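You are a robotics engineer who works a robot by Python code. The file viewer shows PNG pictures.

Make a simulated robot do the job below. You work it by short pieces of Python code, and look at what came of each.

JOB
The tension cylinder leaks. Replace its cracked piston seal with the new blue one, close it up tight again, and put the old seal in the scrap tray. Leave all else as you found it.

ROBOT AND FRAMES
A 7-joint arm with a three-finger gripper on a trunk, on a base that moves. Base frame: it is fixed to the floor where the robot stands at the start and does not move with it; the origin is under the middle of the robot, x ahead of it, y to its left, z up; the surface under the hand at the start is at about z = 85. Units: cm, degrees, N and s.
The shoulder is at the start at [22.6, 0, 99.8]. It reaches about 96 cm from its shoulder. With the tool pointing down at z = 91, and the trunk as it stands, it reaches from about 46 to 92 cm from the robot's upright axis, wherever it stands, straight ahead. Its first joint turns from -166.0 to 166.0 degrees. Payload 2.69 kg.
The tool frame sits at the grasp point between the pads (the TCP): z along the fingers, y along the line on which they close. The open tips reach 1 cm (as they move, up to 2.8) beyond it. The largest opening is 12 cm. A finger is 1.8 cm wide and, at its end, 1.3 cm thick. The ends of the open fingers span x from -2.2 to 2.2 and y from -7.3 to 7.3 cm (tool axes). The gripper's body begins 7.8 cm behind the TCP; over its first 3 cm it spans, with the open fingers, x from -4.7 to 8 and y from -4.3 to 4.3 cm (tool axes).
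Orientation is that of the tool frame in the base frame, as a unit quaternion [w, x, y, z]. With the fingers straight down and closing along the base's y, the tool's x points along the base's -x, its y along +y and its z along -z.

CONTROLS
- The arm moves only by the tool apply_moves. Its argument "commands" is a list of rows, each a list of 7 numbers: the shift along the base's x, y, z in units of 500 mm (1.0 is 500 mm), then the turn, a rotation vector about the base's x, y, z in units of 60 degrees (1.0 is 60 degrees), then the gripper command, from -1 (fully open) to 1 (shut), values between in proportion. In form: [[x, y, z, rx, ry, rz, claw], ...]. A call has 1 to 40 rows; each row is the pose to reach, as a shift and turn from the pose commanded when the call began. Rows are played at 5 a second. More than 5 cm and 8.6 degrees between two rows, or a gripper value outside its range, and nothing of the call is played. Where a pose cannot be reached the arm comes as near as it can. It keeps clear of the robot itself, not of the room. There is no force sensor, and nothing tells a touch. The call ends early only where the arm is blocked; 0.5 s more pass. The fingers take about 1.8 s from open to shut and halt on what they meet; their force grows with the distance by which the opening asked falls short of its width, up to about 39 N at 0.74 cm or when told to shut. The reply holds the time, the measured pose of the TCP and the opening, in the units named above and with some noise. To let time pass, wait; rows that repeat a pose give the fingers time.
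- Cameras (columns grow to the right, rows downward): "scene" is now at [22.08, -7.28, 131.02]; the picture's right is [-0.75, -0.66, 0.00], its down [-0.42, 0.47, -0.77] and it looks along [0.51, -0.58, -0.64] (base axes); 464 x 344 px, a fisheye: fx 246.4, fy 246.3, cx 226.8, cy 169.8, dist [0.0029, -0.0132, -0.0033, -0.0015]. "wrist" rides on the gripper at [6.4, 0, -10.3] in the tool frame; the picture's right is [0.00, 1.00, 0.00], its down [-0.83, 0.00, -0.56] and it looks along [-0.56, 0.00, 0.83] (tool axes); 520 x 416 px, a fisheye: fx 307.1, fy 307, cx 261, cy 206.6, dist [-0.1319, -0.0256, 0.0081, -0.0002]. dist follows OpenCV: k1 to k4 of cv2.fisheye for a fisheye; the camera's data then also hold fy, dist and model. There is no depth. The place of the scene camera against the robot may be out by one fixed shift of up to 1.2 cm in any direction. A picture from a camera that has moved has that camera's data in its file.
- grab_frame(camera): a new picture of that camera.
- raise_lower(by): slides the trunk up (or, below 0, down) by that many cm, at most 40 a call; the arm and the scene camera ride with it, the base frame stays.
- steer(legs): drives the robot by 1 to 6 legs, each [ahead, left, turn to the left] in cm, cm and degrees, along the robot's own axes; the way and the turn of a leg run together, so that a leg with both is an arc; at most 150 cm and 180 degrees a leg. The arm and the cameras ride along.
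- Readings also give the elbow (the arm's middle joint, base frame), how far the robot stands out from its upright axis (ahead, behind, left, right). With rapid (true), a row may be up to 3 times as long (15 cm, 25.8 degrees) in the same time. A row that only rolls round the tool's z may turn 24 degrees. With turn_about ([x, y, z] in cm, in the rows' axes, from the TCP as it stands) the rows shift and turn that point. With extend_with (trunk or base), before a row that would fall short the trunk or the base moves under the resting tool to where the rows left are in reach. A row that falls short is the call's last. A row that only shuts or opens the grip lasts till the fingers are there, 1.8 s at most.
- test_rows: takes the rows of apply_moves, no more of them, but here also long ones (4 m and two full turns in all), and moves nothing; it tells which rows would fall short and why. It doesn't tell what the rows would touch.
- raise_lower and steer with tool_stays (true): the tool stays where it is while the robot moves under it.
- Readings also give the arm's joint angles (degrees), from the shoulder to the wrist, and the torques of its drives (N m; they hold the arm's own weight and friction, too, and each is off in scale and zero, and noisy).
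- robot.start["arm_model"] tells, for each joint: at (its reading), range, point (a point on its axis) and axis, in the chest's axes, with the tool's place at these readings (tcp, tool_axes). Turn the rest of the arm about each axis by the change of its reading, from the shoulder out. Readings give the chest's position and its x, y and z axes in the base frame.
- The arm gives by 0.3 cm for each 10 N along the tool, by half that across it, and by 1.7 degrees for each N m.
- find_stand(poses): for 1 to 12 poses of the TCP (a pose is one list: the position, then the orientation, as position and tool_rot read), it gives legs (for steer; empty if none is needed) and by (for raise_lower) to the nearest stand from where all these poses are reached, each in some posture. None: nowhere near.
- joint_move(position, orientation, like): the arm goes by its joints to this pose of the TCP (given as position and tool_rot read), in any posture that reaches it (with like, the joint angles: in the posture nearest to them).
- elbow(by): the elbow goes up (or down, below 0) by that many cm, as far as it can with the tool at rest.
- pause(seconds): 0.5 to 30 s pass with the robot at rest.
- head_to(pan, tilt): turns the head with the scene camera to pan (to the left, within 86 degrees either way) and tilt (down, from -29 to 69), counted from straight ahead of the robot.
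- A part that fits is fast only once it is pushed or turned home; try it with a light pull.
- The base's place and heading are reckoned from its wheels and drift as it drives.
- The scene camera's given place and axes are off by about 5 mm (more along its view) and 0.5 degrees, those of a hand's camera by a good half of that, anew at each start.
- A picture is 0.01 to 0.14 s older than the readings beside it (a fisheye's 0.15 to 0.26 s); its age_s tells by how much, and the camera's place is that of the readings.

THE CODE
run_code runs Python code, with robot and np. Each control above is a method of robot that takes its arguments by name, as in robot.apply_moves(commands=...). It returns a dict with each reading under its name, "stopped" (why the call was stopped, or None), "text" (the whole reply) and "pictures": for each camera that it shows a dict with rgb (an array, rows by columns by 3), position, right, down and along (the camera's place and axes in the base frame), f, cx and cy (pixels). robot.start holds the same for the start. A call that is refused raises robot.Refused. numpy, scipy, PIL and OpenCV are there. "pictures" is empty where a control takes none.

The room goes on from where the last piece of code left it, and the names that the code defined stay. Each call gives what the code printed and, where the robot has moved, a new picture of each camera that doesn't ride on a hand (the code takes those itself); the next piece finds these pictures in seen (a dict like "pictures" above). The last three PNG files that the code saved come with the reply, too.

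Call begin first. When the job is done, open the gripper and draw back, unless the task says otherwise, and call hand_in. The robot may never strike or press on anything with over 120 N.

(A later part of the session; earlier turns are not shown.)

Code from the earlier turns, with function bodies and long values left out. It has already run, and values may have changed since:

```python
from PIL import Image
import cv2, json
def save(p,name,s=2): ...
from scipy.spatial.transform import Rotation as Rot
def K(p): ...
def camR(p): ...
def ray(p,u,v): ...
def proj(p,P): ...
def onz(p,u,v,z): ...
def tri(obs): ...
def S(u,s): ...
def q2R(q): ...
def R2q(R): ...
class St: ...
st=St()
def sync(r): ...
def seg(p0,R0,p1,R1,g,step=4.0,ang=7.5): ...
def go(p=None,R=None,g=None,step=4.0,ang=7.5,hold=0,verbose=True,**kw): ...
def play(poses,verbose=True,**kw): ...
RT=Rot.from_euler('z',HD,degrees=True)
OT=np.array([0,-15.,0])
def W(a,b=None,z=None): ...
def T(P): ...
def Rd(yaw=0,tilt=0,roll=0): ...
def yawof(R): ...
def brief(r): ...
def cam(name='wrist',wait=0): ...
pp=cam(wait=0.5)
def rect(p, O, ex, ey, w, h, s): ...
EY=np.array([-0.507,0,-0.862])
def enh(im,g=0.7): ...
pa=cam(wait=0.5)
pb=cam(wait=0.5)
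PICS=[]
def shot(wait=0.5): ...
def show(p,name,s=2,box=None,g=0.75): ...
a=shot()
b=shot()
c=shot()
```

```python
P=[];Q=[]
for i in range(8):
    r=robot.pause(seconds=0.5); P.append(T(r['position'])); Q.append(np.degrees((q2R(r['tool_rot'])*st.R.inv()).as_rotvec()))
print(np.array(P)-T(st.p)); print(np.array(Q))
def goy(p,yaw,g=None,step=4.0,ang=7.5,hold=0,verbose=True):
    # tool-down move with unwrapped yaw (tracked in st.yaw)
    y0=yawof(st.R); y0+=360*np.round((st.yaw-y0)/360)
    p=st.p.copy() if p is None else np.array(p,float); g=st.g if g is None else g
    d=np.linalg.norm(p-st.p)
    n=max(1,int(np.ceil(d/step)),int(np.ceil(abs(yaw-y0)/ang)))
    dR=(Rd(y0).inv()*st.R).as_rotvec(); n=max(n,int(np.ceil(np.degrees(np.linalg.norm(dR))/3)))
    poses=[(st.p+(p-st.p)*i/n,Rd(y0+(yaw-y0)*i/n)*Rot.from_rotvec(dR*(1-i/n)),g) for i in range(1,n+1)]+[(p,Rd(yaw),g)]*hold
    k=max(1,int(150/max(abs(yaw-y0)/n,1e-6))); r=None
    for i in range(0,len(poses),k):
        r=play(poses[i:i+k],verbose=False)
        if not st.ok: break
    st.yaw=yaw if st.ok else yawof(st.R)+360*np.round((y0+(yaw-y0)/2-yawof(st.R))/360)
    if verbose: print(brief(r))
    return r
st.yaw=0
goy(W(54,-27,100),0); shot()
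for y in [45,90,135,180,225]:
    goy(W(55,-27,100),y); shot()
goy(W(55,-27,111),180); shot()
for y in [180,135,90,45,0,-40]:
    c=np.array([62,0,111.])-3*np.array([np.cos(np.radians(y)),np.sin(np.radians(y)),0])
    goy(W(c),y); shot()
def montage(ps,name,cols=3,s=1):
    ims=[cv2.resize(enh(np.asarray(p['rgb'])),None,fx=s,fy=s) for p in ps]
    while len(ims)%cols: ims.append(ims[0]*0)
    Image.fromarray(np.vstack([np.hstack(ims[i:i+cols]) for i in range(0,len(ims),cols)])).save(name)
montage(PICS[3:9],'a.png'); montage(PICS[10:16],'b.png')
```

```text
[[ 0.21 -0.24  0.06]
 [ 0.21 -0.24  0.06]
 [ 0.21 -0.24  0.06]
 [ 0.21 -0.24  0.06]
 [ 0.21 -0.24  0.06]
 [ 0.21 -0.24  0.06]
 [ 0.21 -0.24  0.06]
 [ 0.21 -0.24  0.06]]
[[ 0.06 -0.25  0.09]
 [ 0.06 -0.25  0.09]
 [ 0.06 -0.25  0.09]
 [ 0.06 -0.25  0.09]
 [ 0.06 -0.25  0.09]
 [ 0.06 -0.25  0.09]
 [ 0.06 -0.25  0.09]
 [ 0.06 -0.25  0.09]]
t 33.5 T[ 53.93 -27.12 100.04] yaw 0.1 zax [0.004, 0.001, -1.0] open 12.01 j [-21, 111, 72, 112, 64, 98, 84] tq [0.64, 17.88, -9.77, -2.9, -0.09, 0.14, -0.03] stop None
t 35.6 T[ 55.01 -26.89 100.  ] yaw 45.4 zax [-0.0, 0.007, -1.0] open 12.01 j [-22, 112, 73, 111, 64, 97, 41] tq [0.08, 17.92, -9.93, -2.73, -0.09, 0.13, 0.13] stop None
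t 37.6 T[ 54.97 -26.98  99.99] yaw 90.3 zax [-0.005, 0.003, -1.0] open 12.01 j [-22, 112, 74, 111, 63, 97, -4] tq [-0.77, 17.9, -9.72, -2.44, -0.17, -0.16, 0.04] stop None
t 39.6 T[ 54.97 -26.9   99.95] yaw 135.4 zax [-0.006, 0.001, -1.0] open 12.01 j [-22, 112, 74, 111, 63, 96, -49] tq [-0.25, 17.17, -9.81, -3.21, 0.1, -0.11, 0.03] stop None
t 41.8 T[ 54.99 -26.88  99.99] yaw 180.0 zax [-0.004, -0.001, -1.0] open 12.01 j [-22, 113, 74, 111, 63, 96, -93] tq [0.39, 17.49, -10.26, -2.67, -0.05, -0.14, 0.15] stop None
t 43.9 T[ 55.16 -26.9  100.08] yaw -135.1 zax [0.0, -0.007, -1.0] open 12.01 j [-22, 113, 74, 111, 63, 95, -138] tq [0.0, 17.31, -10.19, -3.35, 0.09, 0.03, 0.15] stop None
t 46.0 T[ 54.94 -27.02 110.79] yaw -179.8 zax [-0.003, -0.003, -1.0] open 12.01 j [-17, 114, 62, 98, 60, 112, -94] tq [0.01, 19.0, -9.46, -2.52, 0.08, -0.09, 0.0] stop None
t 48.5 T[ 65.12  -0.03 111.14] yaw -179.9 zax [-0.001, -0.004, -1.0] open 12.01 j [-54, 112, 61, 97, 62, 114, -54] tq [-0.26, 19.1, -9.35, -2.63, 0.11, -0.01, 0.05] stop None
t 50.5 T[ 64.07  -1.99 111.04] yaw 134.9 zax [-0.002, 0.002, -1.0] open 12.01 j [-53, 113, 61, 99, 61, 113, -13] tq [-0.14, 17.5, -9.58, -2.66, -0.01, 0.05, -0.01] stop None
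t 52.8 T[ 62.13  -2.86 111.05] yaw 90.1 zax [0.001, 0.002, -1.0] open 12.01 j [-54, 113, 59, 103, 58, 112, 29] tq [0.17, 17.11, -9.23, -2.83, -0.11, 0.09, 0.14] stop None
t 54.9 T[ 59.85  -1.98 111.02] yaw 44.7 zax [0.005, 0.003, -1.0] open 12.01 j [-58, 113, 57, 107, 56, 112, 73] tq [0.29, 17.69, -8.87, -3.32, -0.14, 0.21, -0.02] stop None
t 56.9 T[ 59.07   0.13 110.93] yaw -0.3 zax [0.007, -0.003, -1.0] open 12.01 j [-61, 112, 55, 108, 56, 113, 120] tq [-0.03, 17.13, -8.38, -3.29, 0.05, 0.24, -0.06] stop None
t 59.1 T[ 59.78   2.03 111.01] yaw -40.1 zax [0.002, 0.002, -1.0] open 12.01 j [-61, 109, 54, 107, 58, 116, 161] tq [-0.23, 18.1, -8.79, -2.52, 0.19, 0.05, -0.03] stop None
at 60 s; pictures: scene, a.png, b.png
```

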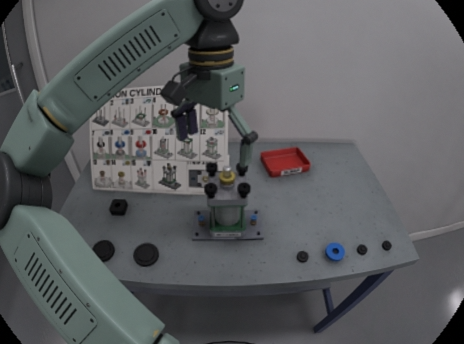

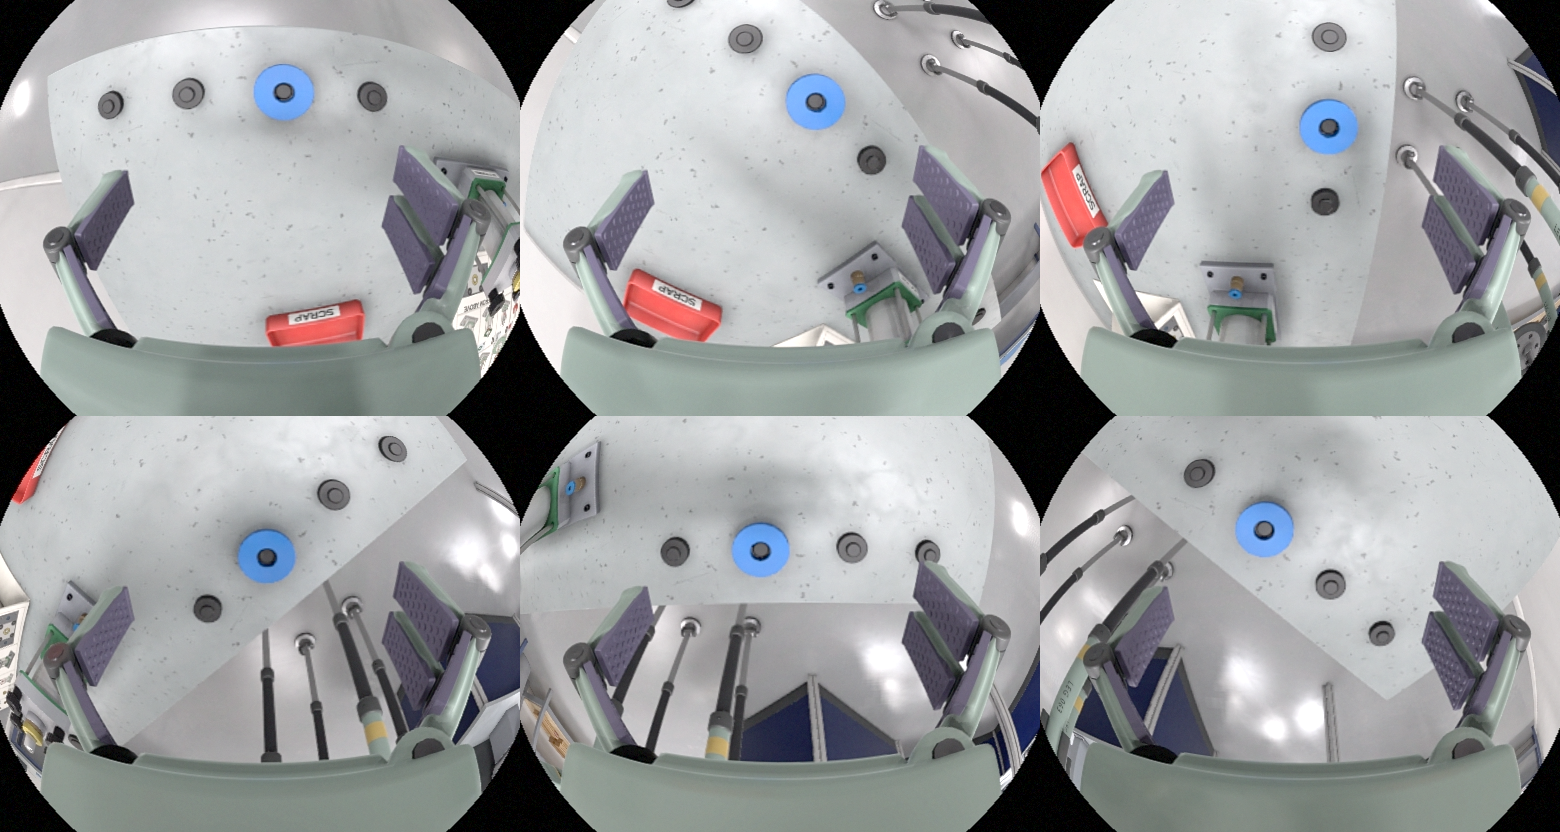

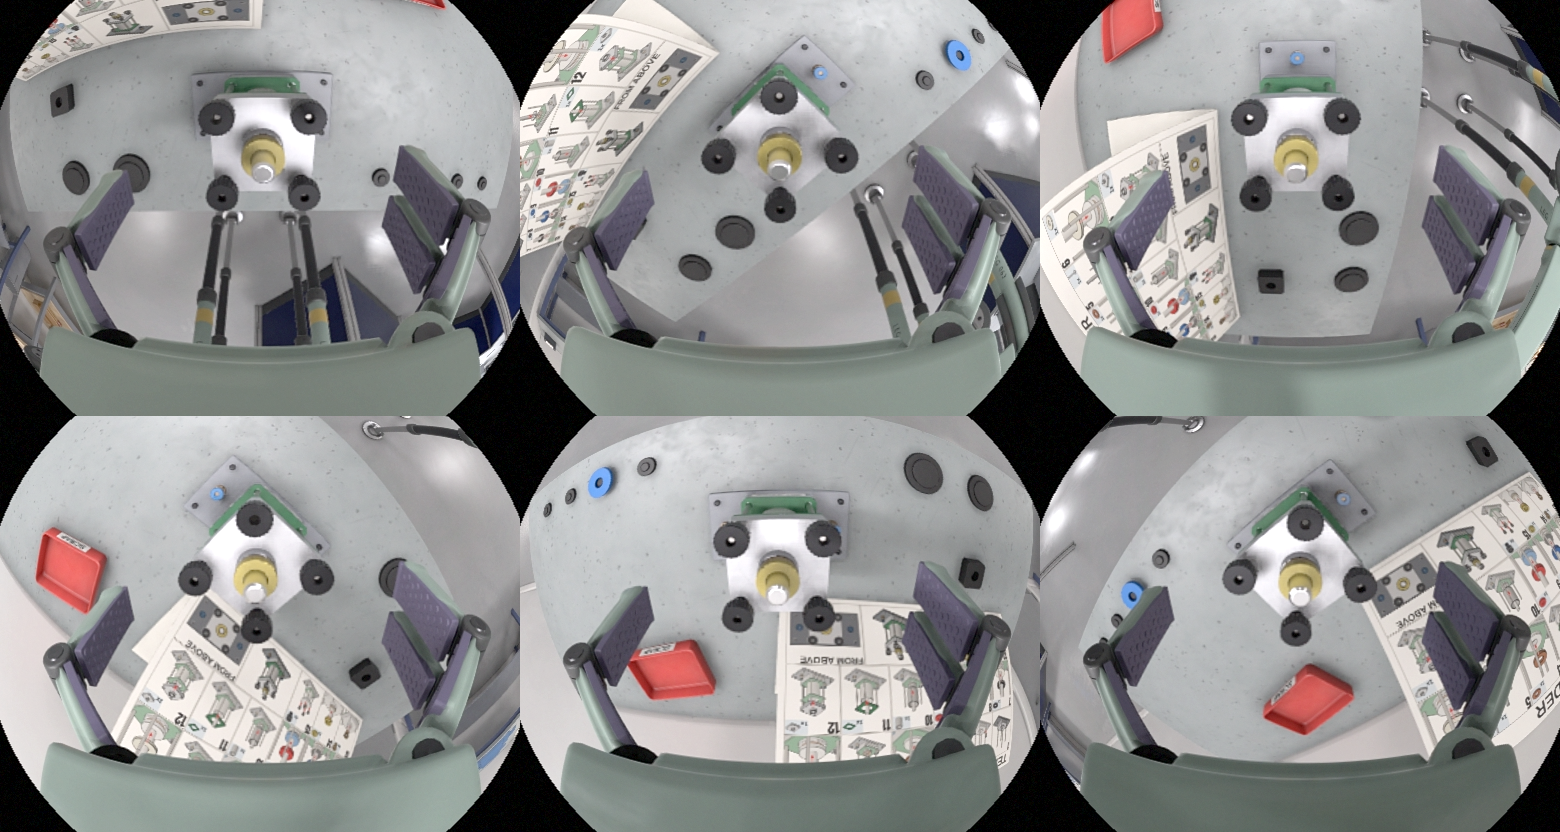

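```python
for p in PICS[:16:2]:
    print(p['tR'].inv().apply(p['position']-p['tp']), np.round((p['tR'].inv().as_matrix()@camR(p))[:,2],4), '| cmd', p['cR'].inv().apply(p['position']-p['cp']), p['age_s'])
# gripper mask from variance of pictures
stack=np.stack([np.asarray(p['rgb']).astype(float) for p in PICS])
GM=np.zeros((416,520),np.uint8)
for poly in [[(0,416),(35,325),(85,325),(38,240),(95,168),(135,165),(140,210),(105,275),(125,330),(385,335),(410,300),(378,230),(388,140),(430,145),(497,200),(495,240),(465,322),(490,330),(520,416)]]:
    cv2.fillPoly(GM,[np.array(poly,np.int32)],255)
GM[stack.max(axis=(0,3))<30]=255
GM=cv2.dilate(GM,np.ones((7,7),np.uint8))
def toprect(p,z,a0,a1,b0,b1,s,img=None):
    # picture: up = +a, right = -b
    xs,ys=np.meshgrid(np.arange(int((b1-b0)*s))/s,np.arange(int((a1-a0)*s))/s)
    P=np.stack([a1-ys,b1-xs,np.full_like(xs,z)],-1)
    P=(RT.apply(P.reshape(-1,3))+OT).reshape(P.shape)
    uv=proj(p,P).astype(np.float32)
    c=(P-p['position'])@p['along']/np.linalg.norm(P-p['position'],axis=-1)
    uv[c<0.4]=-10
    return cv2.remap(np.asarray(p['rgb']).astype(np.uint8) if img is None else img,uv[...,0],uv[...,1],cv2.INTER_CUBIC),uv
Image.fromarray(np.vstack([enh(toprect(PICS[i],85,45,90,-45,45,14)[0]) for i in [0,10]])).save('a.png')
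```

```text
[  6.28   0.02 -10.5 ] [-0.56  0.    0.83] | cmd [  6.39   0.02 -10.61] 0.196
[  6.36  -0.03 -10.46] [-0.55  0.    0.83] | cmd [  6.21  -0.3  -10.48] 0.194
[  6.4   -0.1  -10.45] [-0.56  0.    0.83] | cmd [  6.31  -0.08 -10.39] 0.17
[  6.54  -0.09 -10.44] [-0.56  0.    0.83] | cmd [  6.52  -0.22 -10.37] 0.174
[  6.26  -0.03 -10.26] [-0.55  0.    0.83] | cmd [  6.5   -0.04 -10.32] 0.177
[  6.34  -0.04 -10.42] [-0.56 -0.    0.83] | cmd [  6.53  -0.06 -10.52] 0.196
[  6.44   0.06 -10.28] [-0.56  0.    0.83] | cmd [  6.34  -0.05 -10.32] 0.182
[  6.34  -0.06 -10.48] [-0.56  0.    0.83] | cmd [  6.33   0.08 -10.39] 0.185
at 60 s; pictures: a.png
```

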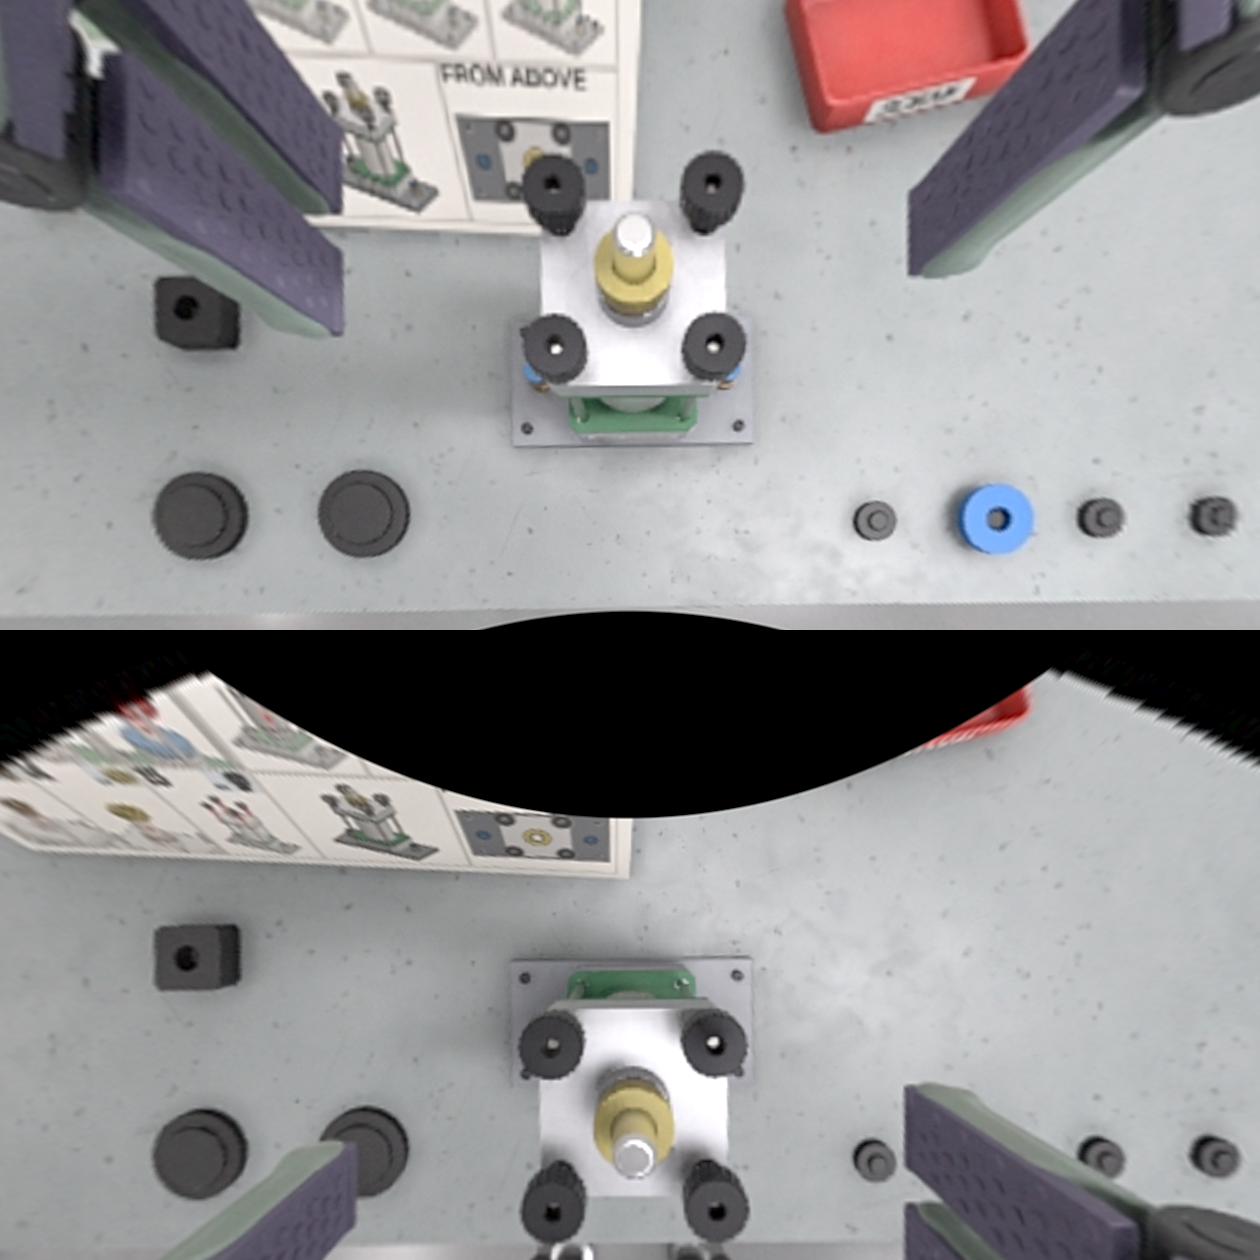

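```python
from scipy import ndimage as ndi
from scipy.spatial import cKDTree
from scipy.optimize import least_squares
def rays(p,uv):
    uv=np.asarray(uv,float); x=(uv[:,0]-p['cx'])/p['f']; y=(uv[:,1]-p['cy'])/p['fy']; rd=np.maximum(np.hypot(x,y),1e-9); k=p['dist']; th=rd.copy()
    for _ in range(25):
        f=th*(1+k[0]*th**2+k[1]*th**4+k[2]*th**6+k[3]*th**8)-rd
        df=1+3*k[0]*th**2+5*k[1]*th**4+7*k[2]*th**6+9*k[3]*th**8
        th=np.clip(th-f/np.maximum(df,.05),0,1.4)
    d=np.stack([np.sin(th)*x/rd,np.sin(th)*y/rd,np.cos(th)],1)
    return d@camR(p).T
def TT(P): return RT.inv().apply(np.asarray(P,float)-OT)
def WW(P): return RT.apply(np.asarray(P,float))+OT
def onzs(p,uv,z):
    d=rays(p,uv); return TT(p['position']+d*((z-p['position'][2])/d[:,2])[:,None])
def speck(p,mask=None,thr=0.018):
    im=np.asarray(p['rgb']).astype(float); g=im.mean(2)
    g1=ndi.gaussian_filter(g,0.9); bg=cv2.medianBlur(g.astype(np.uint8),11).astype(float); bg=ndi.gaussian_filter(bg,2)
    d=(bg-g1)/np.maximum(bg,20)
    rng=(ndi.maximum_filter(bg,11)-ndi.minimum_filter(bg,11))/np.maximum(bg,20)
    sm=ndi.gaussian_filter(im,(2,2,0)); sat=(sm.max(2)-sm.min(2))/np.maximum(sm.max(2),1)
    ok=(d==ndi.maximum_filter(d,5))&(d>thr)&(rng<0.09)&(sat<0.12)&(bg>0.5*np.percentile(g,80))&((GM if mask is None else mask)==0)
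    ok[:4]=0;ok[-4:]=0;ok[:,:4]=0;ok[:,-4:]=0
    out=[]
    for v,u in zip(*np.nonzero(ok)):
        w=np.clip(d[v-2:v+3,u-2:u+3]-0.4*d[v,u],0,None); yy,xx=np.mgrid[-2:3,-2:3]
        out.append((u+(w*xx).sum()/w.sum(),v+(w*yy).sum()/w.sum(),d[v,u]))
    out=np.array(out); 
    if len(out)==0: return np.zeros((0,3))
    out=out[np.hypot(out[:,0]-p['cx'],out[:,1]-p['cy'])<250]
    X=onzs(p,out[:,:2],85)
    k=(X[:,0]>47.5)&(X[:,0]<100)&(np.abs(X[:,1])<46)&~((X[:,0]>73)&(X[:,1]>-1))&(np.linalg.norm(X-TT(p['position']),axis=1)<52)
    return out[k]
for p in PICS: p['sp']=speck(p)
print([len(p['sp']) for p in PICS])
im=enh(np.asarray(PICS[3]['rgb'])); im=cv2.resize(im,None,fx=2.5,fy=2.5)
for u,v,_ in PICS[3]['sp']: cv2.circle(im,(int(u*2.5+.75),int(v*2.5+.75)),7,(255,0,0),1)
Image.fromarray(im).save('a.png')
```

```text
[168, 164, 179, 213, 210, 178, 172, 171, 157, 129, 166, 124, 136, 153, 193, 144]
at 60 s; pictures: a.png
```

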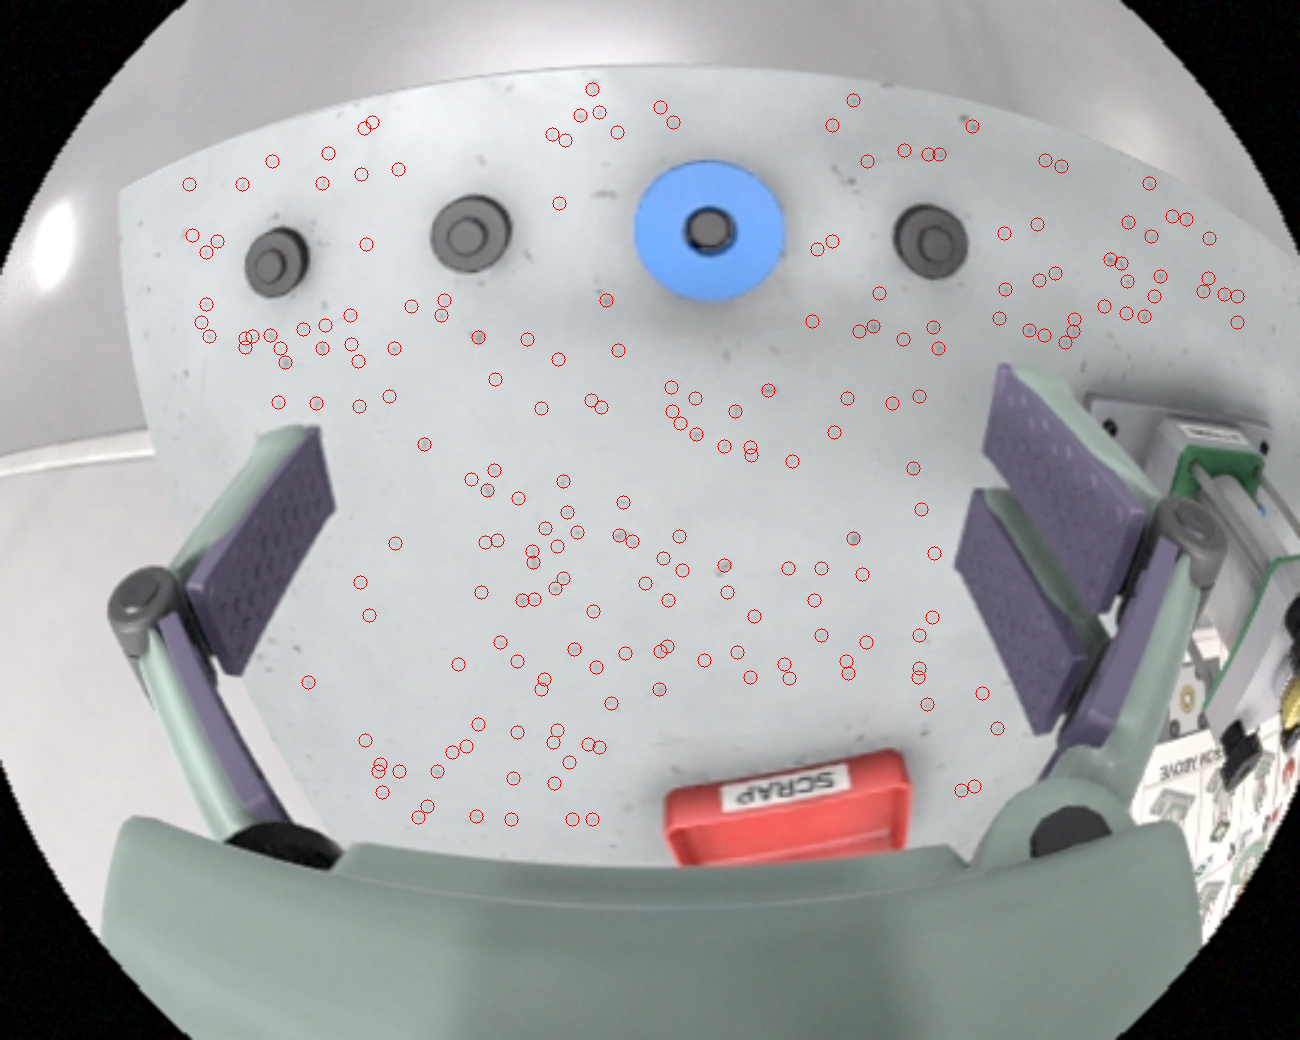

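```python
def corr(p,x,e=None):
    # x: hand-eye correction in camera frame (shift cm, rotvec deg); e: per-picture correction
    q=dict(p); R=camR(p); R=Rot.from_matrix(R).as_matrix()
    t=np.array(x[:3],float); w=np.array(x[3:6],float)
    pos=p['position']+R@t; R2=R@Rot.from_rotvec(np.radians(w)).as_matrix()
    if e is not None:
        pos=pos+e[:3]; R2=Rot.from_rotvec(np.radians(e[3:6])).as_matrix()@R2
    q['position']=pos; q['right'],q['down'],q['along']=R2.T; return q
def match(qs,z,vote=True,tol=0.25):
    Xs=[onzs(q,q['sp'][:,:2],z)[:,:2] for q in qs]; M=[]
    for i in range(len(qs)):
        for j in range(i+1,len(qs)):
            sh=np.zeros(2)
            if vote:
                D=(Xs[i][:,None]-Xs[j][None]).reshape(-1,2); D=D[np.linalg.norm(D,axis=1)<1.3]
                if len(D)<10: continue
                t=cKDTree(D); c=np.array([len(x) for x in t.query_ball_point(D,0.15)]); 
                if c.max()<10: continue
                sh=D[t.query_ball_point(D[c.argmax()],0.15)].mean(0)
            d,k=cKDTree(Xs[j]+sh).query(Xs[i]); d2,k2=cKDTree(Xs[i]).query(Xs[j]+sh)
            ii=np.array([n for n in range(len(k)) if d[n]<tol and k2[k[n]]==n],int)
            if len(ii)>=8: M.append((i,j,ii,k[ii]))
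    return M
def resid(qs,z,M):
    Xs=[onzs(q,q['sp'][:,:2],z) for q in qs]; out=[]
    sg=[np.linalg.norm(X-TT(q['position']),axis=1)**1.5/np.sqrt(q['position'][2]-z)/300 for X,q in zip(Xs,qs)]
    for i,j,a,b in M: out.append(((Xs[i][a,:2]-Xs[j][b,:2])/np.hypot(sg[i][a],sg[j][b])[:,None]).ravel())
    return np.concatenate(out)
CAL=PICS[:16]
x=np.zeros(7); x[6]=85
for it in range(3):
    M=match([corr(p,x) for p in CAL],x[6],vote=True,tol=.2)
    s=least_squares(lambda x:resid([corr(p,x) for p in CAL],x[6],M),x,loss='soft_l1',f_scale=0.5); x=s.x
    print(len(M),sum(len(m[2]) for m in M),np.round(x,3).tolist(),np.median(np.abs(s.fun)))
n=len(CAL)
def full(v): return [corr(p,v[:6],v[7+6*i:13+6*i]) for i,p in enumerate(CAL)]
v=np.r_[x,np.zeros(6*n)]
sig=np.tile([.05,.05,.05,.1,.1,.1],n)
for it in range(2):
    s=least_squares(lambda v:np.r_[resid(full(v),v[6],M),0.7*v[7:]/sig],v,loss='soft_l1',f_scale=0.5); v=s.x
    print(np.round(v[:7],3).tolist(),np.median(np.abs(s.fun)))
    M=match(full(v),v[6],vote=False,tol=.15)
print(np.round(v[7:].reshape(-1,6),2))
```

```text
120 7424 [0.094, 0.088, -0.152, 0.181, -0.061, -0.047, 85.089] 0.3702576327809448
120 7419 [0.096, 0.092, -0.148, 0.19, -0.064, -0.049, 85.089] 0.3687516609646297
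120 7416 [0.097, 0.092, -0.148, 0.191, -0.064, -0.049, 85.088] 0.36877674892021206
[0.091, 0.217, -0.531, 0.001, -0.035, -0.038, 85.512] 0.11175194122134667
[0.087, 0.216, -0.539, -0.005, -0.031, -0.037, 85.513] 0.10861463841405183
[[-0.06  0.01  0.01  0.01  0.11 -0.07]
 [-0.02 -0.19 -0.03  0.02 -0.07  0.02]
 [-0.01  0.06 -0.1  -0.01  0.07 -0.07]
 [ 0.05  0.04  0.01 -0.08 -0.01  0.07]
 [ 0.03 -0.   -0.   -0.04  0.    0.05]
 [ 0.08  0.01 -0.01 -0.04  0.05  0.05]
 [-0.04  0.01 -0.03  0.1   0.02  0.05]
 [ 0.01  0.04 -0.04 -0.03 -0.01  0.05]
 [-0.06 -0.07  0.08  0.08  0.13  0.06]
 [-0.02 -0.05 -0.01 -0.01 -0.02 -0.05]
 [ 0.04  0.01 -0.02 -0.01 -0.01  0.03]
 [-0.02 -0.03  0.11 -0.03  0.05 -0.02]
 [ 0.02  0.    0.04  0.08 -0.03 -0.04]
 [ 0.01 -0.03  0.04  0.03 -0.07 -0.06]
 [-0.04 -0.01  0.05  0.04  0.04  0.  ]
 [ 0.02  0.06 -0.03  0.03 -0.03 -0.08]]
at 60 s; pictures: none, as the robot has not moved
```

```python
goy(W(60,0,111),60); goy(W(60,-25,110),60)
for yaw,tl,rl in [(60,0,0),(60,30,0),(60,-20,0),(60,0,25),(60,0,-25),(150,25,0),(150,-20,0),(150,0,25),(150,0,-20)]:
    go(W(60,-25,98),Rd(yaw,tl,rl),verbose=False); 
    if not st.ok: break
    shot()
st.yaw=150
goy(W(60,-25,110),90); goy(W(60,24,110),90)
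for c,y in [((58,22,98),90),((58,26,98),45),((56,26,98),140)]:
    goy(W(c),y); shot()
montage(PICS[-3:],'a.png',cols=2,s=1.4)
for p in PICS[16:]: p['sp']=speck(p)
print([len(p['sp']) for p in PICS])
```

```text
t 62.8 T[ 59.98   0.13 110.99] yaw 60.2 zax [-0.001, 0.007, -1.0] open 12.01 j [-65, 119, 61, 106, 52, 106, 65] tq [-0.09, 15.62, -8.6, -3.54, 0.0, -0.04, 0.08] stop None
t 64.6 T[ 60.1  -24.97 109.94] yaw 60.1 zax [-0.001, 0.01, -1.0] open 12.01 j [-22, 118, 69, 94, 59, 107, 38] tq [-0.05, 17.72, -10.15, -2.88, 0.11, -0.08, -0.05] stop None
t 86.4 T[ 60.02 -24.9  109.98] yaw 89.8 zax [-0.003, -0.001, -1.0] open 12.01 j [-19, 113, 64, 94, 63, 112, 5] tq [-0.08, 18.8, -9.98, -1.71, 0.11, -0.16, -0.03] stop None
t 89.5 T[ 60.08  24.22 109.86] yaw 90.1 zax [0.0, 0.0, -1.0] open 12.01 j [-85, 112, 64, 94, 64, 112, 71] tq [-0.05, 19.9, -10.01, -2.42, 0.09, -0.07, 0.0] stop None
t 90.9 T[58.28 22.15 98.12] yaw 90.1 zax [0.001, 0.002, -1.0] open 12.01 j [-92, 107, 72, 112, 68, 99, 65] tq [-0.01, 18.13, -10.68, -2.03, -0.14, 0.18, 0.1] stop None
t 92.9 T[58.09 25.97 97.9 ] yaw 44.8 zax [0.002, 0.001, -1.0] open 12.01 j [-93, 105, 73, 108, 70, 101, 116] tq [0.23, 19.25, -10.9, -1.88, 0.21, 0.08, -0.03] stop None
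t 96.4 T[55.91 26.02 98.09] yaw 139.9 zax [-0.004, 0.001, -1.0] open 12.01 j [-98, 112, 76, 111, 65, 95, 24] tq [0.37, 17.98, -10.34, -2.79, -0.1, -0.03, 0.01] stop None
[168, 164, 179, 213, 210, 178, 172, 171, 157, 129, 166, 124, 136, 153, 193, 144, 222, 182, 248, 229, 229, 146, 238, 154, 192, 182, 144, 171]
at 97 s; pictures: scene, a.png
```

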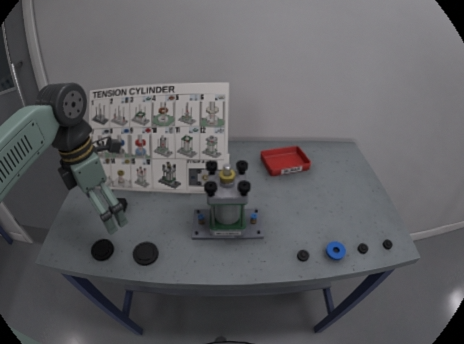

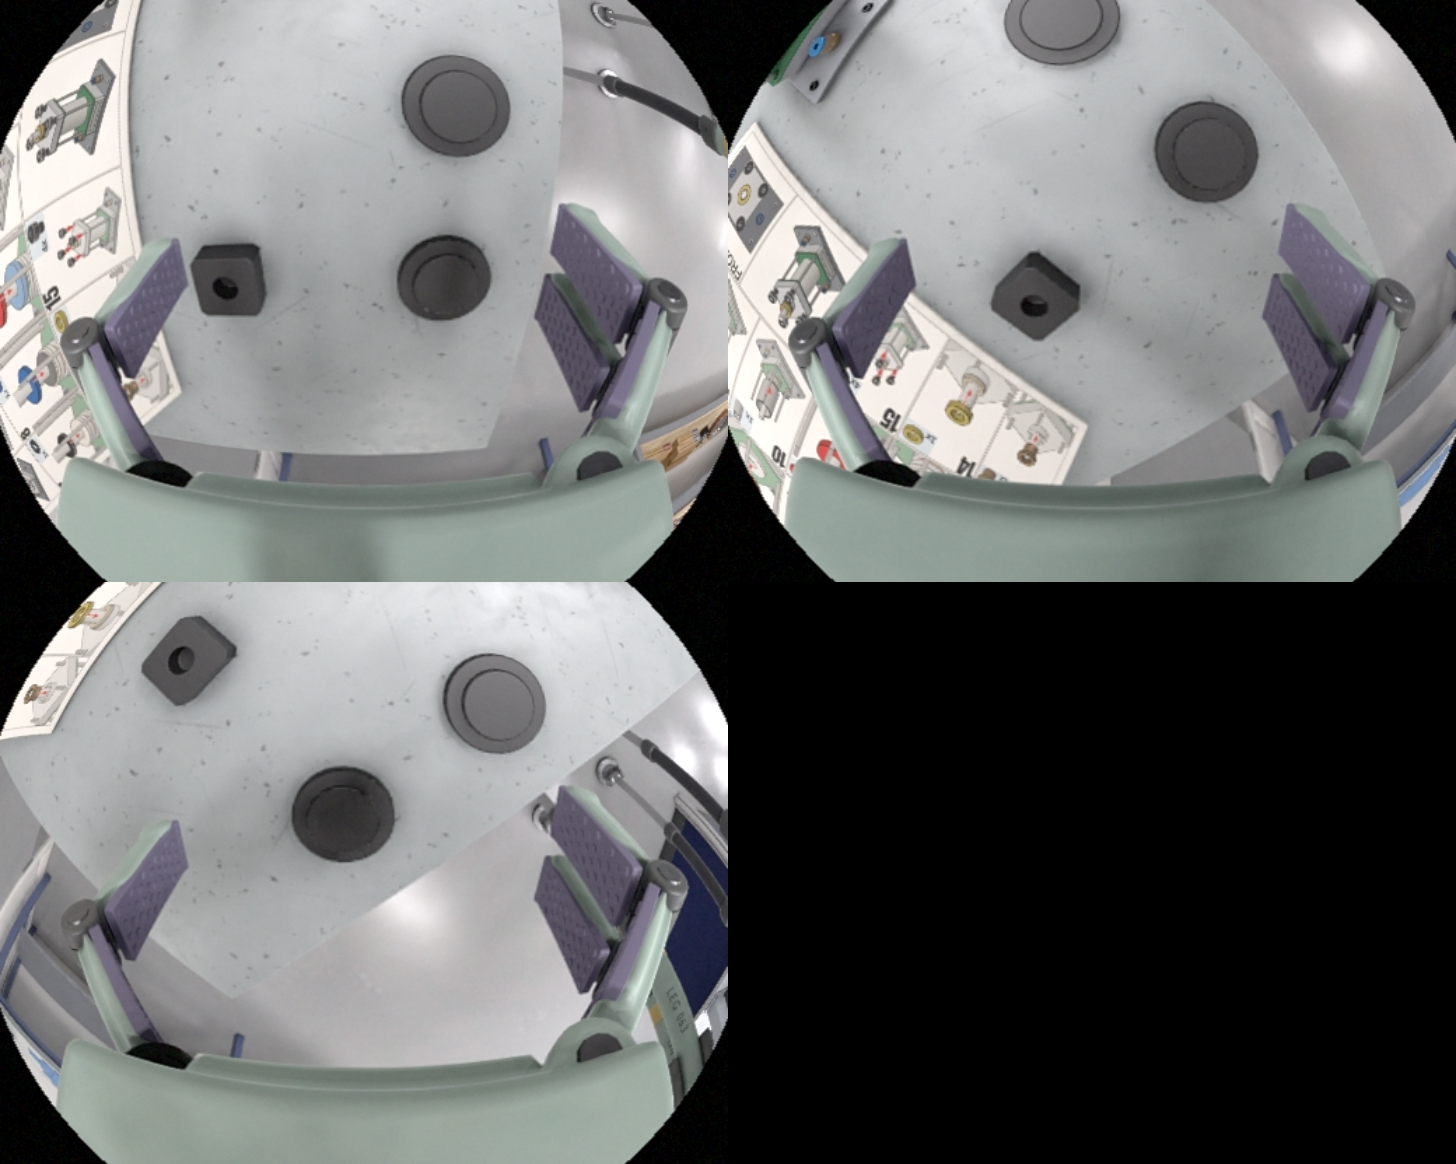

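```python
from scipy.sparse import lil_matrix
CAL=PICS[:28]; n=len(CAL)
x=np.array([0.097,0.092,-0.148,0.19,-0.06,-0.05,85.088])
M=match([corr(p,x) for p in CAL],x[6],vote=True,tol=.2)
sig=np.tile([.05,.05,.05,.07,.07,.07],n)
v=np.r_[x,np.zeros(6*n)]
M2=[m for m in M if len(m[2])>35]
print(len(M),len(M2))
s=least_squares(lambda v:np.r_[resid(full(v),v[6],M2),1.0*v[7:]/sig],v,loss='soft_l1',f_scale=0.5,max_nfev=6); v=s.x
print(np.round(v[:7],3).tolist(),np.median(np.abs(s.fun)))
qs=full(v); z=v[6]
# cluster
allp=np.concatenate([np.c_[onzs(q,q['sp'][:,:2],z)[:,:2],np.full(len(q['sp']),i),q['sp'][:,:2]] for i,q in enumerate(qs)])
t=cKDTree(allp[:,:2]); nb=t.query_ball_point(allp[:,:2],0.09); used=np.zeros(len(allp),bool); tracks=[]
for i in np.argsort([-len(a) for a in nb]):
    if used[i]: continue
    c=allp[nb[i],:2].mean(0); k=[j for j in t.query_ball_point(c,0.11) if not used[j]]
    if len(set(allp[k,2]))>=3 and len(set(allp[k,2]))==len(k): tracks.append(k)
    used[k]=True
print(len(tracks),sum(map(len,tracks)))
obs=np.array([[ti,*allp[j,2:]] for ti,k in enumerate(tracks) for j in k]); obs=obs[np.argsort(obs[:,1],kind='stable')]
X0=np.array([allp[k,:2].mean(0) for k in tracks]); NP=7+6*n
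def rba(w):
    X=WW(np.c_[w[NP:].reshape(-1,2),np.full(len(X0),w[6])]); qs=full(w); out=[]
    for i,q in enumerate(qs):
        o=obs[obs[:,1]==i]; out.append((proj(q,X[o[:,0].astype(int)])-o[:,2:]).ravel()/0.25)
    return np.r_[np.concatenate(out),w[7:NP]/sig]
w=np.r_[v,X0.ravel()]
import scipy.sparse as sps, scipy.sparse.linalg as spl
for it in range(6):
    r0=rba(w); m=len(r0); J=lil_matrix((m,len(w))); h=1e-4
    rowcam=np.r_[np.repeat(obs[:,1],2),np.repeat(np.arange(n),6)].astype(int); rowpt=np.repeat(obs[:,0],2).astype(int)
    R_=[];C_=[];V_=[]
    for k in range(7):
        w2=w.copy(); w2[k]+=h; R_.append(np.arange(m)); C_.append(np.full(m,k)); V_.append((rba(w2)-r0)/h)
    for k in range(6):
        w2=w.copy(); w2[7+k:NP:6]+=h; R_.append(np.arange(m)); C_.append(7+6*rowcam+k); V_.append((rba(w2)-r0)/h)
    for k in range(2):
        w2=w.copy(); w2[NP+k::2]+=h; R_.append(np.arange(len(rowpt))); C_.append(NP+2*rowpt+k); V_.append(((rba(w2)-r0)/h)[:len(rowpt)])
    J=sps.csr_matrix((np.concatenate(V_),(np.concatenate(R_),np.concatenate(C_))),shape=(m,len(w)))
    wt=1/(1+(r0/2.5)**2); wt[len(rowpt):]=1
    H=(J.T@sps.diags(wt)@J).toarray(); w=w-np.linalg.solve(H,J.T@(wt*r0))
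    print(np.round(w[:7],3).tolist(),np.median(np.abs(r0[:len(rowpt)]))*.25)
print('sd',np.round(np.sqrt(np.diag(np.linalg.inv(H))[:7]),3).tolist())
print(np.round(w[7:NP].reshape(-1,6).std(0),3).tolist())
HE=w[:6].copy(); ZT=w[6]; MAP=np.c_[w[NP:].reshape(-1,2),np.full(len(X0),ZT)]; CQ=full(w)
```

```text
327 264
[0.087, -0.028, -0.122, 0.019, -0.082, 0.03, 85.06] 0.10896283178193131
523 4236
[0.083, -0.049, -0.11, -0.009, -0.09, 0.045, 85.041] 0.1049180934636631
[0.083, -0.049, -0.111, -0.011, -0.09, 0.045, 85.042] 0.09618245386747049
[0.083, -0.049, -0.111, -0.011, -0.09, 0.045, 85.042] 0.0953737097536731
[0.083, -0.049, -0.111, -0.011, -0.09, 0.045, 85.042] 0.0954331798882393
[0.083, -0.049, -0.111, -0.011, -0.09, 0.045, 85.042] 0.0955580989212983
[0.083, -0.049, -0.111, -0.011, -0.09, 0.045, 85.042] 0.09558655286804907
sd [0.012, 0.027, 0.037, 0.016, 0.023, 0.027, 0.044]
[0.06, 0.05, 0.059, 0.055, 0.051, 0.053]
at 97 s; pictures: none, as the robot has not moved
```

```python
MP=np.mean([p['tR'].inv().apply(q['position']-p['tp']) for p,q in zip(CAL,CQ)],0)
MR=Rot.concatenate([p['tR'].inv()*Rot.from_matrix(camR(q)) for p,q in zip(CAL,CQ)]).mean()
print(np.round(MP,3).tolist(),np.round(MR.as_matrix(),4).tolist())
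MPn=np.mean([p['tR'].inv().apply(p['position']-p['tp']) for p in CAL],0); print(np.round(MPn,3).tolist())
def toolof(q):
    R=Rot.from_matrix(camR(q))*MR.inv(); return q['position']-R.apply(MP),R
E=[]
for p,q in zip(CAL,CQ):
    tp,tR=toolof(q); e=np.r_[TT(tp)-TT(p['cp']),RT.inv().apply(np.degrees((tR*p['cR'].inv()).as_rotvec())),TT(tp)-TT(p['tp']),RT.inv().apply(np.degrees((tR*p['tR'].inv()).as_rotvec()))]; E.append(e); print(p['id'],TT(p['cp']).round(0),int(yawof(p['cR'])),e)
print(np.mean(E,0),np.std(E,0))
```

```text
[6.505, 0.021, -10.458] [[0.0034, -0.831, -0.5562], [1.0, 0.0033, 0.0011], [0.0009, -0.5562, 0.831]]
[6.402, -0.062, -10.393]
0 [ 58.  -0. 112.] 0 [-0.03  0.14  0.21  0.32 -0.09 -0.08  0.07  0.09  0.1  -0.04 -0.05  0.08]
1 [ 52.   0. 108.] 0 [-0.    0.21  0.14  0.09 -0.18  0.09  0.04 -0.09  0.03 -0.08  0.08 -0.03]
2 [ 52. -30.  97.] 0 [ 0.16 -0.13 -0.    0.19 -0.14  0.07 -0.05  0.11 -0.05  0.01  0.17  0.09]
3 [ 54. -27. 100.] 0 [ 0.06 -0.1  -0.03  0.17 -0.14  0.08  0.17  0.07 -0.05  0.01  0.06  0.1 ]
4 [ 55. -27. 100.] 45 [0.06 0.14 0.01 0.34 0.09 0.13 0.03 0.   0.05 0.09 0.06 0.04]
5 [ 55. -27. 100.] 90 [-0.02  0.08 -0.08  0.19  0.3   0.17  0.03  0.05 -0.08 -0.03  0.17  0.03]
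6 [ 55. -27. 100.] 135 [ 0.1   0.02 -0.03  0.04  0.29  0.09  0.06 -0.07  0.03  0.11  0.05  0.09]
7 [ 55. -27. 100.] 180 [ 0.03  0.07  0.04 -0.18  0.32 -0.08  0.05  0.    0.02  0.07  0.26  0.08]
8 [ 55. -27. 100.] -135 [ 0.06 -0.04  0.02 -0.2   0.03 -0.06 -0.1  -0.15 -0.07  0.22  0.04 -0.  ]
9 [ 55. -27. 111.] 180 [ 0.03 -0.04 -0.14 -0.22  0.3  -0.01  0.1  -0.01  0.05  0.03  0.23 -0.11]
10 [ 65.   0. 111.] 180 [ 0.17 -0.01  0.11 -0.08  0.16 -0.07  0.01  0.01 -0.01  0.08 -0.04 -0.16]
11 [ 64.  -2. 111.] 135 [ 0.02  0.05  0.08  0.08  0.11 -0.02  0.06 -0.09  0.04  0.06 -0.01 -0.02]
12 [ 62.  -3. 111.] 90 [ 0.    0.1  -0.02  0.12  0.1  -0.08 -0.1  -0.02 -0.08 -0.04  0.07 -0.13]
13 [ 60.  -2. 111.] 45 [-0.03  0.05  0.05  0.1  -0.2  -0.18  0.01 -0.08  0.01 -0.03 -0.01 -0.02]
14 [ 59.  -0. 111.] 0 [ 0.08  0.13  0.05 -0.   -0.21 -0.12  0.04  0.02  0.12  0.09 -0.08  0.04]
15 [ 60.   2. 111.] -39 [ 0.07  0.09  0.1   0.29 -0.17 -0.07 -0.01 -0.04  0.1   0.08 -0.03 -0.04]
16 [ 60. -25.  98.] 59 [ 0.21  0.25 -0.08  0.29  0.18 -0.06  0.07 -0.17 -0.06 -0.03  0.2   0.12]
17 [ 60. -25.  98.] 59 [ 0.06  0.16  0.02  0.28  0.08  0.05  0.    0.   -0.07  0.03  0.03  0.13]
18 [ 60. -25.  98.] 59 [ 0.09  0.09  0.01  0.05 -0.08 -0.12  0.05 -0.04  0.05 -0.18  0.11 -0.03]
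19 [ 60. -25.  98.] 59 [ 0.02 -0.02  0.05  0.15  0.06  0.09  0.06 -0.03  0.07  0.02  0.07 -0.1 ]
20 [ 60. -25.  98.] 59 [ 0.04  0.04  0.02  0.29  0.21  0.22  0.11 -0.03  0.04 -0.08  0.05 -0.02]
21 [ 60. -25.  98.] 150 [-0.    0.1   0.    0.11  0.28 -0.   -0.11  0.02 -0.02  0.02 -0.02 -0.17]
22 [ 60. -25.  98.] 150 [ 0.    0.07  0.03  0.05  0.35 -0.01 -0.01  0.02 -0.01  0.05 -0.02 -0.03]
23 [ 60. -25.  98.] 150 [ 0.05 -0.01  0.1  -0.14  0.01 -0.17  0.   -0.05 -0.04  0.09  0.11  0.  ]
24 [ 60. -25.  98.] 150 [-0.02  0.08  0.02 -0.32 -0.12  0.12  0.07 -0.03 -0.02  0.05 -0.12  0.1 ]
25 [58. 22. 98.] 90 [ 0.2   0.11  0.06  0.02  0.09 -0.06 -0.09 -0.03 -0.03 -0.05 -0.   -0.11]
26 [58. 26. 98.] 45 [ 0.06  0.09 -0.05  0.1   0.04 -0.05 -0.03  0.13  0.05  0.01 -0.02 -0.  ]
27 [56. 26. 98.] 140 [ 0.01  0.1  -0.02  0.09  0.35 -0.25  0.08  0.04 -0.11  0.06  0.12 -0.05]
[ 0.05  0.06  0.03  0.08  0.07 -0.01  0.02 -0.01  0.    0.02  0.05 -0.  ] [0.06 0.08 0.07 0.17 0.18 0.11 0.07 0.07 0.06 0.07 0.09 0.08]
at 97 s; pictures: none, as the robot has not moved
```

```python
def locate(p,mask=None,verbose=False):
    q=corr(p,HE); sp=speck(q,mask); e=np.zeros(6); sg=np.array([.06,.06,.06,.07,.07,.07]); MW=WW(MAP); nm=0
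    for tol in [2.5,1.2,0.8]:
        if len(sp)<3: break
        q=corr(p,HE,e); uv=proj(q,MW); ok=((MW-q['position'])@q['along']/np.linalg.norm(MW-q['position'],axis=1))>0.45
        d,k=cKDTree(uv[ok]).query(sp[:,:2]); m=d<tol; X=MW[ok][k[m]]; o=sp[m,:2]; nm=m.sum()
        if nm<3: break
        s=least_squares(lambda e:np.r_[((proj(corr(p,HE,e),X)-o)/0.25).ravel(),e/sg],e,loss='soft_l1',f_scale=1.5); e=s.x
    q=corr(p,HE,e); q['nm']=nm; q['e']=e; q['P'],q['R']=toolof(q); q['P']=TT(q['P'])
    if verbose: print('loc n',nm,'e',e,'tool',q['P'],'minus cmd',q['P']-TT(p['cp']),'rot err',RT.inv().apply(np.degrees((q['R']*p['cR'].inv()).as_rotvec())))
    return q
def triT(obs):
    X,e=tri(obs); return TT(X),e
for nme,a_,b_ in [('rod',(641,464),(640,614)),('kFR',(534,333),(528,494)),('kFL',(749,331),(749,494)),('kBR',(548,515),(553,616)),('kBL',(739,514),(731,616))]:
    print(nme,triT([(CQ[0],S(a_[0],2.5),S(a_[1],2.5)),(CQ[1],S(b_[0],2.5),S(b_[1],2.5))]))
# side views of the cylinder, from the right and from the left
goy(W(56,22,110),0)
go(W(62,14,98),Rd(-50,30)); print(st.last['text'])
```

```text
rod (array([ 62.47,  -0.12, 103.5 ]), [array([0.1, 0. ]), array([-0.1, -0. ])])
kFR (array([ 59.01,  -3.3 , 101.71]), [array([-0.4, -0. ]), array([ 0.4, -0. ])])
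kFL (array([ 58.97,   3.01, 101.73]), [array([0., 0.]), array([-0., -0.])])
kBR (array([ 65.5 ,  -3.26, 101.6 ]), [array([0.1, 0. ]), array([-0.1,  0. ])])
kBL (array([ 65.48,   3.07, 101.58]), [array([-0.2, -0. ]), array([0.2, 0. ])])
t 101.0 T[ 56.08  22.   110.01] yaw -0.0 zax [0.004, 0.001, -1.0] open 12.01 j [-89, 109, 57, 103, 62, 115, 154] tq [-0.25, 18.42, -9.57, -2.48, 0.15, 0.16, 0.05] stop None
STOPPED t: 102.7
position: [61.4, -24.82, 102.5]
tool_rot: [0.133, 0.456, 0.874, -0.101]
opening: 12.01
joint angles: [-79.2, 79.9, 45.8, 115.9, 77.5, 114.7, 172.6]
joint torques: [0.31, 20.86, -8.96, -0.57, 0.0, -0.54, 0.04]
elbow: [43.22, 3.34, 99.14]
out of reach, approached as far as the arm can: row 6 (row 6: joint 6, 7 at its end (1 is at the shoulder); short by 1.9 cm and 8.0 degrees)
joints allow a turn about the tool's z of: [0.0, -290.0]
trunk travel left (down, up): [-60.8, 0.5]
robot x, y, heading: [-0.23, -14.97, -25.1]
stands out: [65.8, 30.6, 42.0, 30.6]
chest position: [11.05, -20.39, 103.06]
chest axes: [[0.9076, -0.4198, 0.0002], [0.4198, 0.9076, 0.0], [-0.0002, 0.0001, 1.0]]
head pan, tilt: [0.0, 40.0]
t 102.7 T[ 59.86  16.84 102.5 ] yaw -29.7 zax [0.252, -0.212, -0.944] open 12.01 j [-79, 80, 46, 116, 78, 115, 173] tq [0.31, 20.86, -8.96, -0.57, 0.0, -0.54, 0.04] stop None
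t: 102.7
position: [61.4, -24.82, 102.5]
tool_rot: [0.133, 0.456, 0.874, -0.101]
opening: 12.01
joint angles: [-79.2, 79.9, 45.8, 115.9, 77.5, 114.7, 172.6]
joint torques: [0.31, 20.86, -8.96, -0.57, 0.0, -0.54, 0.04]
elbow: [43.22, 3.34, 99.14]
out of reach, approached as far as the arm can: row 6 (row 6: joint 6, 7 at its end (1 is at the shoulder); short by 1.9 cm and 8.0 degrees)
joints allow a turn about the tool's z of: [0.0, -290.0]
trunk travel left (down, up): [-60.8, 0.5]
robot x, y, heading: [-0.23, -14.97, -25.1]
stands out: [65.8, 30.6, 42.0, 30.6]
chest position: [11.05, -20.39, 103.06]
chest axes: [[0.9076, -0.4198, 0.0002], [0.4198, 0.9076, 0.0], [-0.0002, 0.0001, 1.0]]
head pan, tilt: [0.0, 40.0]
at 103 s; pictures: scene
```

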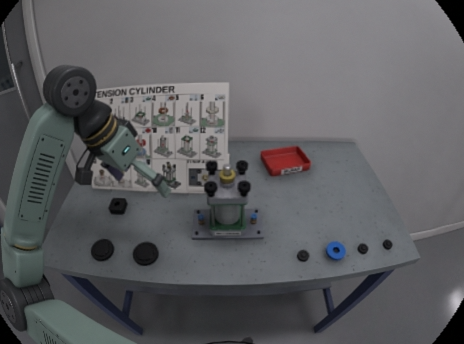

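```python
st.yaw=-30
goy(W(58,18,109),40); goy(W(60,-14,110),80)
print(st.last['elbow'])
def rows_to(p,R): return [list((p-st.p)/50)+list(np.degrees((R*st.R.inv()).as_rotvec())/60)+[st.g]]
print(robot.test_rows(commands=rows_to(W(62,-11,96),Rd(90,45)))['text'])
print(robot.test_rows(commands=rows_to(W(51,0,98),Rd(0,35)))['text'])
```

```text
t 105.2 T[ 57.75  18.01 109.04] yaw 40.1 zax [0.002, 0.001, -1.0] open 12.01 j [-86, 112, 60, 105, 60, 111, 110] tq [-0.12, 18.16, -9.1, -2.74, 0.17, -0.04, 0.12] stop None
t 107.5 T[ 59.81 -13.79 110.  ] yaw 79.7 zax [0.0, -0.003, -1.0] open 12.01 j [-43, 120, 64, 103, 54, 105, 28] tq [0.22, 16.9, -8.86, -3.36, -0.09, 0.08, 0.02] stop None
[50.25, -18.12, 122.32]
every row is in reach
would fall short: row 1 (row 1: joint 4 at its end (1 is at the shoulder); short by 4.7 cm and 20.0 degrees; the last pose is in reach with the trunk moved by -10.0 cm; with extend_with the robot looks for a place from which the rows are in reach)
at 107 s; pictures: scene
```

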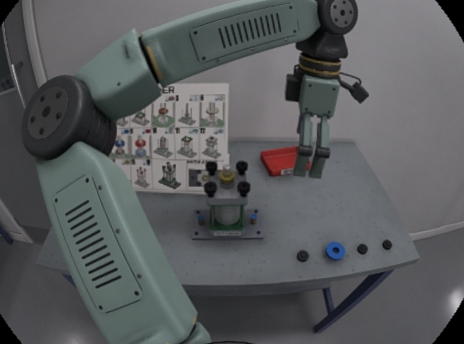

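```python
go(W(62,-15,104),Rd(90,25)); go(W(62.2,-10,98),Rd(90,48))
sv=locate(shot(),verbose=True)
def siderect(q,c,yaw,w=8,z0=85,z1=106,s=45):
    # vertical plane through c=(a,b), seen along yaw
    ex=np.array([np.sin(np.radians(yaw)),-np.cos(np.radians(yaw)),0])
    im=enh(rect(q,np.array([c[0],c[1],z1])-w*ex,ex,[0,0,-1],2*w,z1-z0,s),0.65).copy()
    for z in np.arange(np.ceil(z0),z1):
        y=int((z1-z)*s); cv2.line(im,(0,y),(15,y),(255,0,0),1); cv2.putText(im,'%d'%z,(17,y+4),0,0.45,(255,0,0),1)
    for x in range(-int(w),int(w)+1):
        xx=int((x+w)*s); cv2.line(im,(xx,0),(xx,12),(255,0,0),1); cv2.putText(im,'%d'%x,(xx-5,26),0,0.45,(255,0,0),1)
    return im
Image.fromarray(siderect(sv,(62.25,-0.1),90,s=50)).save('a.png')
go(W(62.2,-10,102),Rd(90,52))
sv2=locate(shot(),verbose=True)
Image.fromarray(siderect(sv2,(62.25,-0.1),90,z0=94,s=70)).save('b.png'); show(sv2,'c.png',2)
```

```text
t 108.8 T[ 61.93 -14.73 104.21] yaw 90.0 zax [-0.0, 0.424, -0.906] open 12.01 j [-26, 124, 84, 100, 61, 114, 15] tq [-0.65, 18.77, -9.33, -3.33, 0.27, 0.73, 0.02] stop None
STOPPED t: 109.4
position: [50.31, -53.63, 102.95]
tool_rot: [0.209, -0.522, 0.816, 0.134]
opening: 12.01
joint angles: [-25.2, 124.4, 86.0, 101.3, 62.7, 114.7, 15.0]
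joint torques: [-0.53, 18.62, -8.82, -3.16, 0.12, 0.97, -0.05]
elbow: [49.36, -28.35, 123.88]
out of reach, approached as far as the arm can: row 1 (row 1: joint 2, 6 at its end (1 is at the shoulder); short by 0.5 cm and 2.0 degrees)
joints allow a turn about the tool's z of: [150.0, -180.0]
trunk travel left (down, up): [-60.8, 0.5]
robot x, y, heading: [-0.23, -14.97, -25.1]
stands out: [70.3, 30.6, 30.6, 30.6]
chest position: [11.02, -20.46, 103.0]
chest axes: [[0.9076, -0.4197, 0.0002], [0.4197, 0.9076, -0.0001], [-0.0001, 0.0002, 1.0]]
head pan, tilt: [0.0, 40.0]
t 109.4 T[ 61.87 -13.96 102.95] yaw 90.0 zax [-0.001, 0.481, -0.877] open 12.01 j [-25, 124, 86, 101, 63, 115, 15] tq [-0.53, 18.62, -8.82, -3.16, 0.12, 0.97, -0.05] stop None
loc n 99 e [0.06 0.   0.05 0.05 0.04 0.07] tool [ 61.91 -14.02 102.94] minus cmd [ 0.04 -0.06 -0.01] rot err [ 0.05 -0.01 -0.05]
STOPPED t: 110.3
position: [50.35, -53.51, 102.83]
tool_rot: [0.209, -0.522, 0.816, 0.134]
opening: 12.01
joint angles: [-25.3, 124.3, 86.1, 101.5, 62.8, 114.6, 15.0]
joint torques: [-0.37, 18.17, -9.28, -3.36, 0.25, 0.88, 0.12]
elbow: [49.64, -27.79, 123.67]
out of reach, approached as far as the arm can: row 1 (row 1: joint 2, 6 at its end (1 is at the shoulder); short by 1.0 cm and 6.0 degrees)
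joints allow a turn about the tool's z of: [150.0, -180.0]
trunk travel left (down, up): [-60.8, 0.5]
robot x, y, heading: [-0.23, -14.97, -25.1]
stands out: [70.3, 30.6, 30.6, 30.6]
chest position: [11.04, -20.47, 103.0]
chest axes: [[0.9076, -0.4197, 0.0], [0.4197, 0.9076, 0.0], [0.0, 0.0, 1.0]]
head pan, tilt: [0.0, 40.0]
t 110.3 T[ 61.86 -13.84 102.83] yaw 90.0 zax [-0.001, 0.481, -0.877] open 12.01 j [-25, 124, 86, 102, 63, 115, 15] tq [-0.37, 18.17, -9.28, -3.36, 0.25, 0.88, 0.12] stop None
loc n 98 e [-0.03 -0.04  0.06  0.04  0.03 -0.02] tool [ 61.9  -13.92 102.85] minus cmd [ 0.04 -0.08  0.02] rot err [-0.   -0.02 -0.06]
at 111 s; pictures: scene, a.png, b.png, c.png
```

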